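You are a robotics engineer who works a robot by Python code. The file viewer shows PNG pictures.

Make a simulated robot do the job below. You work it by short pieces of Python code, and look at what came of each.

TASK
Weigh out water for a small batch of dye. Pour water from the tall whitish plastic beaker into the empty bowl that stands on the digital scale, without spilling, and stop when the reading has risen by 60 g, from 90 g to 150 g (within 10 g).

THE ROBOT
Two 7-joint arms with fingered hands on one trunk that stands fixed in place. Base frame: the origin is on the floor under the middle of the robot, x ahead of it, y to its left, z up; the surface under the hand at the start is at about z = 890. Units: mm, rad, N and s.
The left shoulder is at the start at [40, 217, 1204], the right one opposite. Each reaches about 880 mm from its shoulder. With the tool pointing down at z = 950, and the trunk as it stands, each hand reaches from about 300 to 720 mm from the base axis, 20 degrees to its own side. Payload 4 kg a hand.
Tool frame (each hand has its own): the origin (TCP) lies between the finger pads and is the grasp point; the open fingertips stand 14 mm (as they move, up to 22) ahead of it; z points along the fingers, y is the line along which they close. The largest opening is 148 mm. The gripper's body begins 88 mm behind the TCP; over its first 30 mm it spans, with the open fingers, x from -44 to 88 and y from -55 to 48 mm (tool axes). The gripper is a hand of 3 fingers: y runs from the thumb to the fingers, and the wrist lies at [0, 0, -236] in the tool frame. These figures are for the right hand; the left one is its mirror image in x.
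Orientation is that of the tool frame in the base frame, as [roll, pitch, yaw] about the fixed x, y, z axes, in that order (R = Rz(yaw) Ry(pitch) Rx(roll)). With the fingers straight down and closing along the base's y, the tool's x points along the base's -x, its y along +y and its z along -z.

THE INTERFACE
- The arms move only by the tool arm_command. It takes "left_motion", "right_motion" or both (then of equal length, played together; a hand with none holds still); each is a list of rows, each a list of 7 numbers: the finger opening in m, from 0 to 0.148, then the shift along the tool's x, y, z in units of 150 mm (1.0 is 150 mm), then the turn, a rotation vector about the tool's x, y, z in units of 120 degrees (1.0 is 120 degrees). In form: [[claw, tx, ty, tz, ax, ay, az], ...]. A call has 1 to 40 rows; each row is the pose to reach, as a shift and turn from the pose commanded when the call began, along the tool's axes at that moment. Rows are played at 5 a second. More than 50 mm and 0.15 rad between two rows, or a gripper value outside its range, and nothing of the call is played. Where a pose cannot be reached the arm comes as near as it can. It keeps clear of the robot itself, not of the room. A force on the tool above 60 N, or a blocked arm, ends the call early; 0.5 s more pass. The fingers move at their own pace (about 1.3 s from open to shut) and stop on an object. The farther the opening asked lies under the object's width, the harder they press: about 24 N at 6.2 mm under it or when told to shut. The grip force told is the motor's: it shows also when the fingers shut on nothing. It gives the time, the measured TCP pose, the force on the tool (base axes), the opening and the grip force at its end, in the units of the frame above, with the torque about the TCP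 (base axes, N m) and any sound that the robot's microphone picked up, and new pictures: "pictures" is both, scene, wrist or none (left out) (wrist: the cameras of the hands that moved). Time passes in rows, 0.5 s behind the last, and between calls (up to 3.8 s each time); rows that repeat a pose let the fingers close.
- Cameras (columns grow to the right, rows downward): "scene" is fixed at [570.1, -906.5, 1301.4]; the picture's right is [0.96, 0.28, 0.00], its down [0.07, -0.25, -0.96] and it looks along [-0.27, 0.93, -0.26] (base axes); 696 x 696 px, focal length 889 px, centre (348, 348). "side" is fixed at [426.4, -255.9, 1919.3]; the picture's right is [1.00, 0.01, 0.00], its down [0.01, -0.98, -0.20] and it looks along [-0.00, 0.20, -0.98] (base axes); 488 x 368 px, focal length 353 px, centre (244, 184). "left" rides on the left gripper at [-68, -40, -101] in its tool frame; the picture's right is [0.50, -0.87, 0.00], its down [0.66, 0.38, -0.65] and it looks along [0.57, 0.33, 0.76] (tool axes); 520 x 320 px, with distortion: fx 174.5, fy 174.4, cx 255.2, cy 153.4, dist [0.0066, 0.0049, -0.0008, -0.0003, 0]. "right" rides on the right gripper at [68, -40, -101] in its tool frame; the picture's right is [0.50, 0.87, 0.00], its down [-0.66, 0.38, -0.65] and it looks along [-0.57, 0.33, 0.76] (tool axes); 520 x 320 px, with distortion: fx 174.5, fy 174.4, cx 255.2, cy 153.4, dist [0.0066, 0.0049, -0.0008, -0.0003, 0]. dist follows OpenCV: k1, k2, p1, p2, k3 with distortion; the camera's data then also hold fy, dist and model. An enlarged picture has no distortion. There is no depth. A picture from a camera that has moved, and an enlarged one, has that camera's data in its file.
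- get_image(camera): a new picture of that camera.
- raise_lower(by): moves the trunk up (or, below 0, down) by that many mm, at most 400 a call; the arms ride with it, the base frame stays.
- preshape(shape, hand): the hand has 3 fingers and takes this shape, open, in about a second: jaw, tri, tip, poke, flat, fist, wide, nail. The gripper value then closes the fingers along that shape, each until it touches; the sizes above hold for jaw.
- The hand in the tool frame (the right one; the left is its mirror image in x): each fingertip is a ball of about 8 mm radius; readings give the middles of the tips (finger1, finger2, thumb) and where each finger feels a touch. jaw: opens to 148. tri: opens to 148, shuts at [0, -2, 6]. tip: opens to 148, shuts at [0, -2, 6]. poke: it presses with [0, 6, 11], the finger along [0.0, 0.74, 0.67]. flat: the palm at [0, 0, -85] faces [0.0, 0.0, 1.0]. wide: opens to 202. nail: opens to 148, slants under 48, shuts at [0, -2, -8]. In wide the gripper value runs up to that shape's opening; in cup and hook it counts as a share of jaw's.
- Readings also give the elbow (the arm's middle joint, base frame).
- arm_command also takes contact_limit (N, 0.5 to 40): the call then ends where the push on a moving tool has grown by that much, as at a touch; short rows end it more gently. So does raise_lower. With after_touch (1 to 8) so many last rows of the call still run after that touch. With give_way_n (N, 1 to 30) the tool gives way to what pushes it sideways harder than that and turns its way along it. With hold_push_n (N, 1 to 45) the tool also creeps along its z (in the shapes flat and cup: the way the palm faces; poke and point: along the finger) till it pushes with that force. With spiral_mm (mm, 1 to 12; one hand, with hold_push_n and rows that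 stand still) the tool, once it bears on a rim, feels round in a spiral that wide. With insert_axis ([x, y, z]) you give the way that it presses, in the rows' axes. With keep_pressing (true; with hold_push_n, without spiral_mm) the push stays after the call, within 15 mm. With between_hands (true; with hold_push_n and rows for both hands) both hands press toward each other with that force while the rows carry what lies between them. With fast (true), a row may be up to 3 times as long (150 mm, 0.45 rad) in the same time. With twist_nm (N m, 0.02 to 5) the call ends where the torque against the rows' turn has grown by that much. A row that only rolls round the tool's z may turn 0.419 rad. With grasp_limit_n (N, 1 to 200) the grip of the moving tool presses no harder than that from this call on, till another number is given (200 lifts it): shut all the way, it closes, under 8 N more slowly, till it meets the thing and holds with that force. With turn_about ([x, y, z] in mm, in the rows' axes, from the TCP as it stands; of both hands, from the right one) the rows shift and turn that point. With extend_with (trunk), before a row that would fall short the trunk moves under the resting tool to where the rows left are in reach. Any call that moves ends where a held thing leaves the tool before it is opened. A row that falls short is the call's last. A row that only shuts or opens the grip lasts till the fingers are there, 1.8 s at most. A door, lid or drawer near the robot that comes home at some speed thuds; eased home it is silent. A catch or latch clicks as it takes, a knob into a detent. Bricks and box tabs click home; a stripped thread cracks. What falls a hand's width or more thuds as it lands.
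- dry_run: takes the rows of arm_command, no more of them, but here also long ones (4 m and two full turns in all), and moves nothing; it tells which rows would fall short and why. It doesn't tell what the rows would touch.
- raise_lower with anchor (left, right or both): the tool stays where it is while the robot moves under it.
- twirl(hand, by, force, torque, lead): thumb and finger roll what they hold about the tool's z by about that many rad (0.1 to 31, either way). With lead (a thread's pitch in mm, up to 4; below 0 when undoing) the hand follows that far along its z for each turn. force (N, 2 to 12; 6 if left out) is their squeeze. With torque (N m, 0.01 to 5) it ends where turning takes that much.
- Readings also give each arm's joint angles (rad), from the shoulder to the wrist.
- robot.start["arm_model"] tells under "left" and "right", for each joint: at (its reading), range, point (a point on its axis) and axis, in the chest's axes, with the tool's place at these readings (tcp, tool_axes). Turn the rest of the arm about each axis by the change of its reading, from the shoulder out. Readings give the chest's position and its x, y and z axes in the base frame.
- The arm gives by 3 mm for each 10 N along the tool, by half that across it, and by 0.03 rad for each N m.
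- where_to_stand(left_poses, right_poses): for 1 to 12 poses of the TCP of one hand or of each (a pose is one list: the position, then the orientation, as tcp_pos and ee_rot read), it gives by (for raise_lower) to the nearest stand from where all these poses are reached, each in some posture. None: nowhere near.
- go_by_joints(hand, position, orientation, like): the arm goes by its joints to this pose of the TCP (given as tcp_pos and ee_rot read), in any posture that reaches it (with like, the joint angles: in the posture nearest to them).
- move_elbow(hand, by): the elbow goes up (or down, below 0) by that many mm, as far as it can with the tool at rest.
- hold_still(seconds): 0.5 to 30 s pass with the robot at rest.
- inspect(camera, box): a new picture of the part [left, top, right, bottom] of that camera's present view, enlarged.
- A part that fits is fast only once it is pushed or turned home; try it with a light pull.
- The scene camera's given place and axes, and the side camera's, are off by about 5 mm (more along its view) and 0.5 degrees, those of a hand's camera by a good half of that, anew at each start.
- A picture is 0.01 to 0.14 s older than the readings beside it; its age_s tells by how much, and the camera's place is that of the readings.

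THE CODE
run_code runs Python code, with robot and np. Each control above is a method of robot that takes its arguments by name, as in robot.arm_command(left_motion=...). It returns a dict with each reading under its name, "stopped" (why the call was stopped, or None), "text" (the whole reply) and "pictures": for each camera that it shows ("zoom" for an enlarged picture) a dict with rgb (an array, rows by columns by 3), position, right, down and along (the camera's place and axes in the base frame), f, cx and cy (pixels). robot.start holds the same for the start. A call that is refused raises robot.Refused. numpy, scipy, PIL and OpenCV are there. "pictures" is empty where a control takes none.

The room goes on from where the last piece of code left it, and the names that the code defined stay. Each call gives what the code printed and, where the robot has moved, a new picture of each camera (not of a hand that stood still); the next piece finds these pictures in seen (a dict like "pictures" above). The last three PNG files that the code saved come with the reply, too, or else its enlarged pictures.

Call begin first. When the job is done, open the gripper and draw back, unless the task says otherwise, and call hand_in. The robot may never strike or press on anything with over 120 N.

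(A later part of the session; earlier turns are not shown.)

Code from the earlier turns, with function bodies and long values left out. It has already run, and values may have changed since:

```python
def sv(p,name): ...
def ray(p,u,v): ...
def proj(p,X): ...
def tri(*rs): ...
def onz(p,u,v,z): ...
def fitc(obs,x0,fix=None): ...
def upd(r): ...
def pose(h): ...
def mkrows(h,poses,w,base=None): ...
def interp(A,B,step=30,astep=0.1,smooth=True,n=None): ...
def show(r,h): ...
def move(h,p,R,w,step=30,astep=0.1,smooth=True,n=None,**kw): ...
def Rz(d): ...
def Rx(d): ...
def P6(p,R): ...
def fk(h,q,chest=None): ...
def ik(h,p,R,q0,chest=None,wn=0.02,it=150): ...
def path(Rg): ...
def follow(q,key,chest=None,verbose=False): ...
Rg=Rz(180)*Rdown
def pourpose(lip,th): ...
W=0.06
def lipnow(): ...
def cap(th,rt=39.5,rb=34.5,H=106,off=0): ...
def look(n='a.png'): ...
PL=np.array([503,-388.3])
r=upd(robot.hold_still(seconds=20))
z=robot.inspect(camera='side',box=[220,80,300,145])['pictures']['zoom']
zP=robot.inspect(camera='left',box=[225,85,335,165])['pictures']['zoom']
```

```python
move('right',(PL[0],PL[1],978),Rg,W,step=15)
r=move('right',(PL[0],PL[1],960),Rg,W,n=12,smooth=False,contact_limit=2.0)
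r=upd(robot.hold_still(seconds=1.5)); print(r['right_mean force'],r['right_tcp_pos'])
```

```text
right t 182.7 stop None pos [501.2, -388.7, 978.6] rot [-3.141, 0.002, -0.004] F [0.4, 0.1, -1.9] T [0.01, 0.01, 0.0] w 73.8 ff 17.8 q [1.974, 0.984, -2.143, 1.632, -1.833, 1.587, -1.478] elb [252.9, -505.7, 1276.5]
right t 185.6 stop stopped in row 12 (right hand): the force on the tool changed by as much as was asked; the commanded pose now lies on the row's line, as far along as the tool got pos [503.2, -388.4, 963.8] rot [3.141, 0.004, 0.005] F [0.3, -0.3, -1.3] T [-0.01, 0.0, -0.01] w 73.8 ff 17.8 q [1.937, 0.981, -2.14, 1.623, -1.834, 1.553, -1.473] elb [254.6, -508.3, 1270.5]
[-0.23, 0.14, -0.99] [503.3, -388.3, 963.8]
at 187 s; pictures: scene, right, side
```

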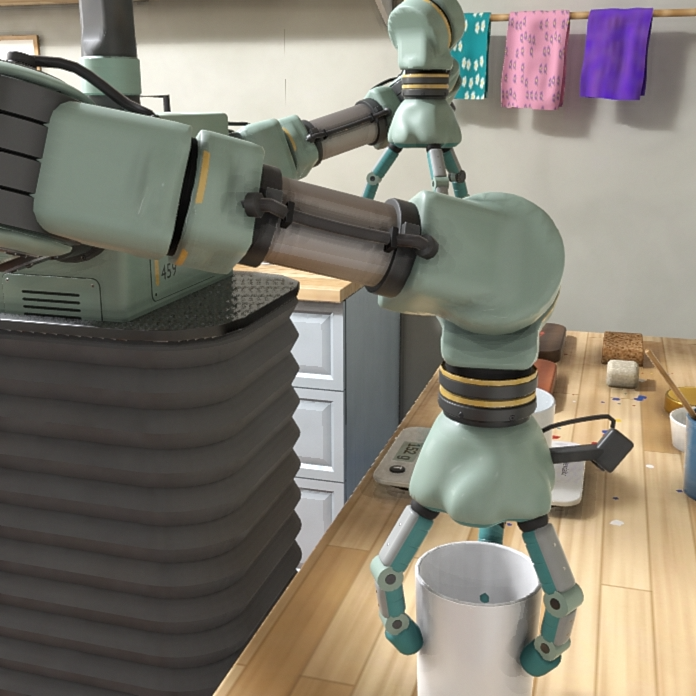

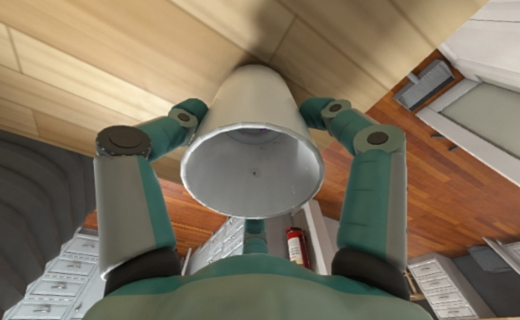

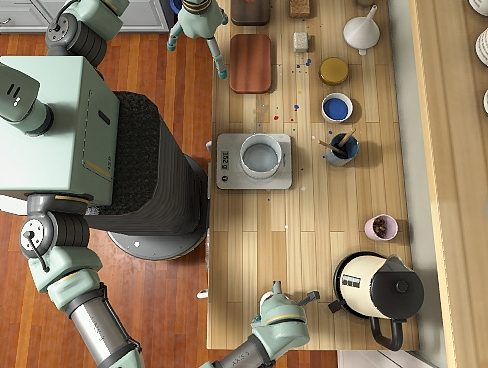

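```python
r=upd(robot.arm_command(right_motion=[[W,0,0,0.6/150,0,0,0]]*3)); show(r,'right')
rows=[[w,0,0,0,0,0,0] for w in (0.07,0.074,0.078,0.083,0.09,0.1,0.115,0.13,0.14,0.14)]
r=upd(robot.arm_command(right_motion=rows)); show(r,'right')
p,R=pose('right')
move('right',(p[0],p[1],1100),Rg,0.14,step=15)
zQ=robot.inspect(camera='right',box=[145,10,365,145])['pictures']['zoom']; sv(zQ,'a.png')
move('right',(400,-400,1210),Rg,0.14,step=25)
upd(robot.hold_still(seconds=2))
z=robot.inspect(camera='scene',box=[340,356,680,696])['pictures']['zoom']; sv(z,'b.png')
z=robot.inspect(camera='side',box=[200,90,320,200])['pictures']['zoom']; sv(z,'c.png')
```

```text
right t 187.7 stop None pos [503.3, -388.3, 963.8] rot [3.141, 0.004, 0.005] F [0.8, -0.3, -1.5] T [0.0, 0.04, 0.0] w 73.8 ff 18.5 q [1.937, 0.981, -2.14, 1.625, -1.834, 1.553, -1.473] elb [254.6, -508.3, 1270.5]
right t 192.1 stop None pos [503.7, -388.9, 962.6] rot [3.141, 0.002, 0.005] F [1.7, 0.7, -0.2] T [0.02, -0.01, 0.0] w 139.7 ff 0.0 q [1.936, 0.981, -2.14, 1.621, -1.834, 1.552, -1.475] elb [254.6, -508.3, 1270.5]
right t 195.3 stop None pos [502.7, -387.2, 1100.0] rot [3.141, 0.002, 0.005] F [1.0, -0.8, -0.2] T [-0.01, 0.0, 0.01] w 139.7 ff 0.0 q [2.215, 0.932, -2.152, 1.541, -1.801, 1.874, -1.679] elb [241.0, -495.7, 1334.7]
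right t 197.6 stop None pos [399.7, -400.3, 1209.6] rot [3.138, -0.003, -0.003] F [-1.0, -0.7, -0.2] T [-0.03, -0.01, 0.0] w 139.7 ff 0.0 q [2.604, 1.061, -2.192, 1.742, -1.902, 2.272, -1.805] elb [156.6, -525.8, 1369.8]
at 200 s; pictures: scene, right, side, a.png, b.png, c.png
```

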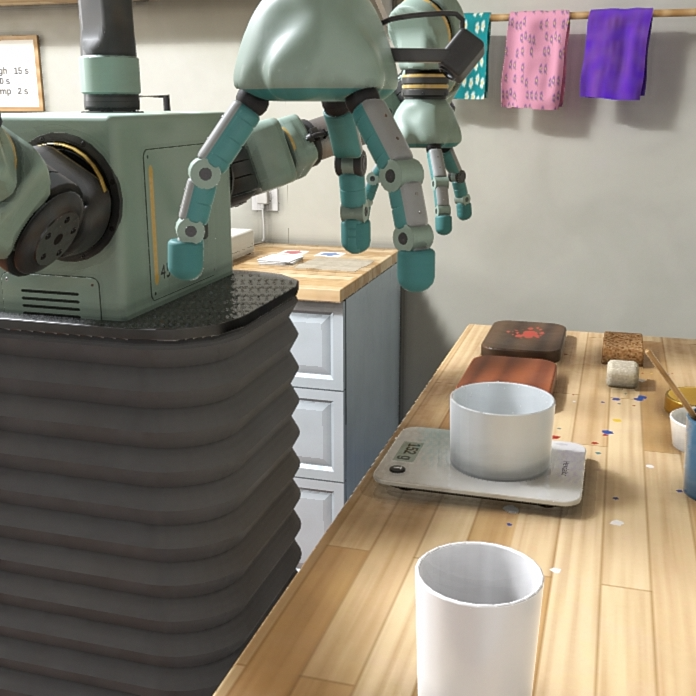

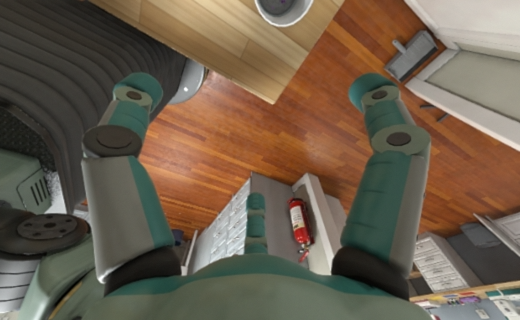

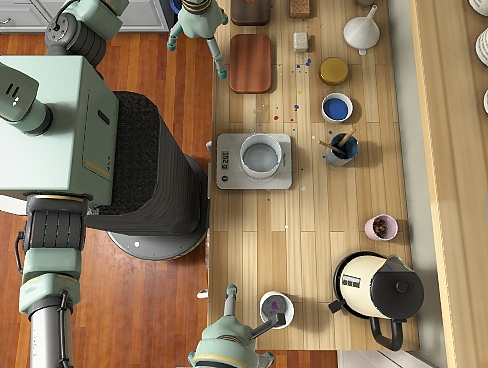

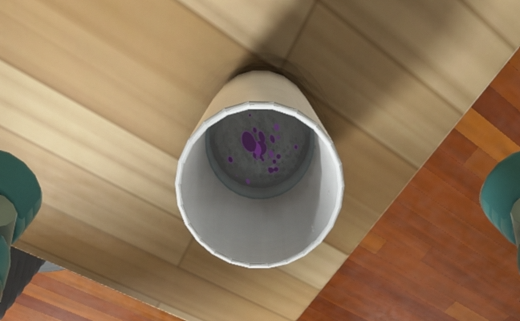

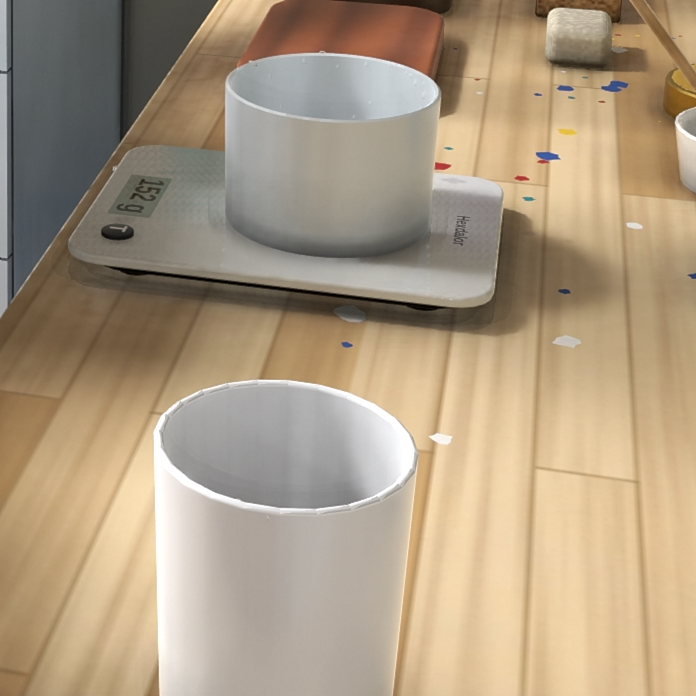

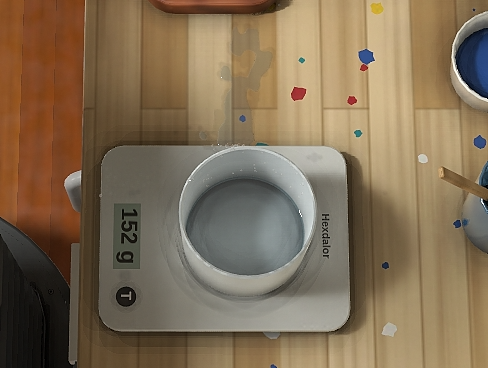

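Request:
hand_in()

```text
Handed in.
```

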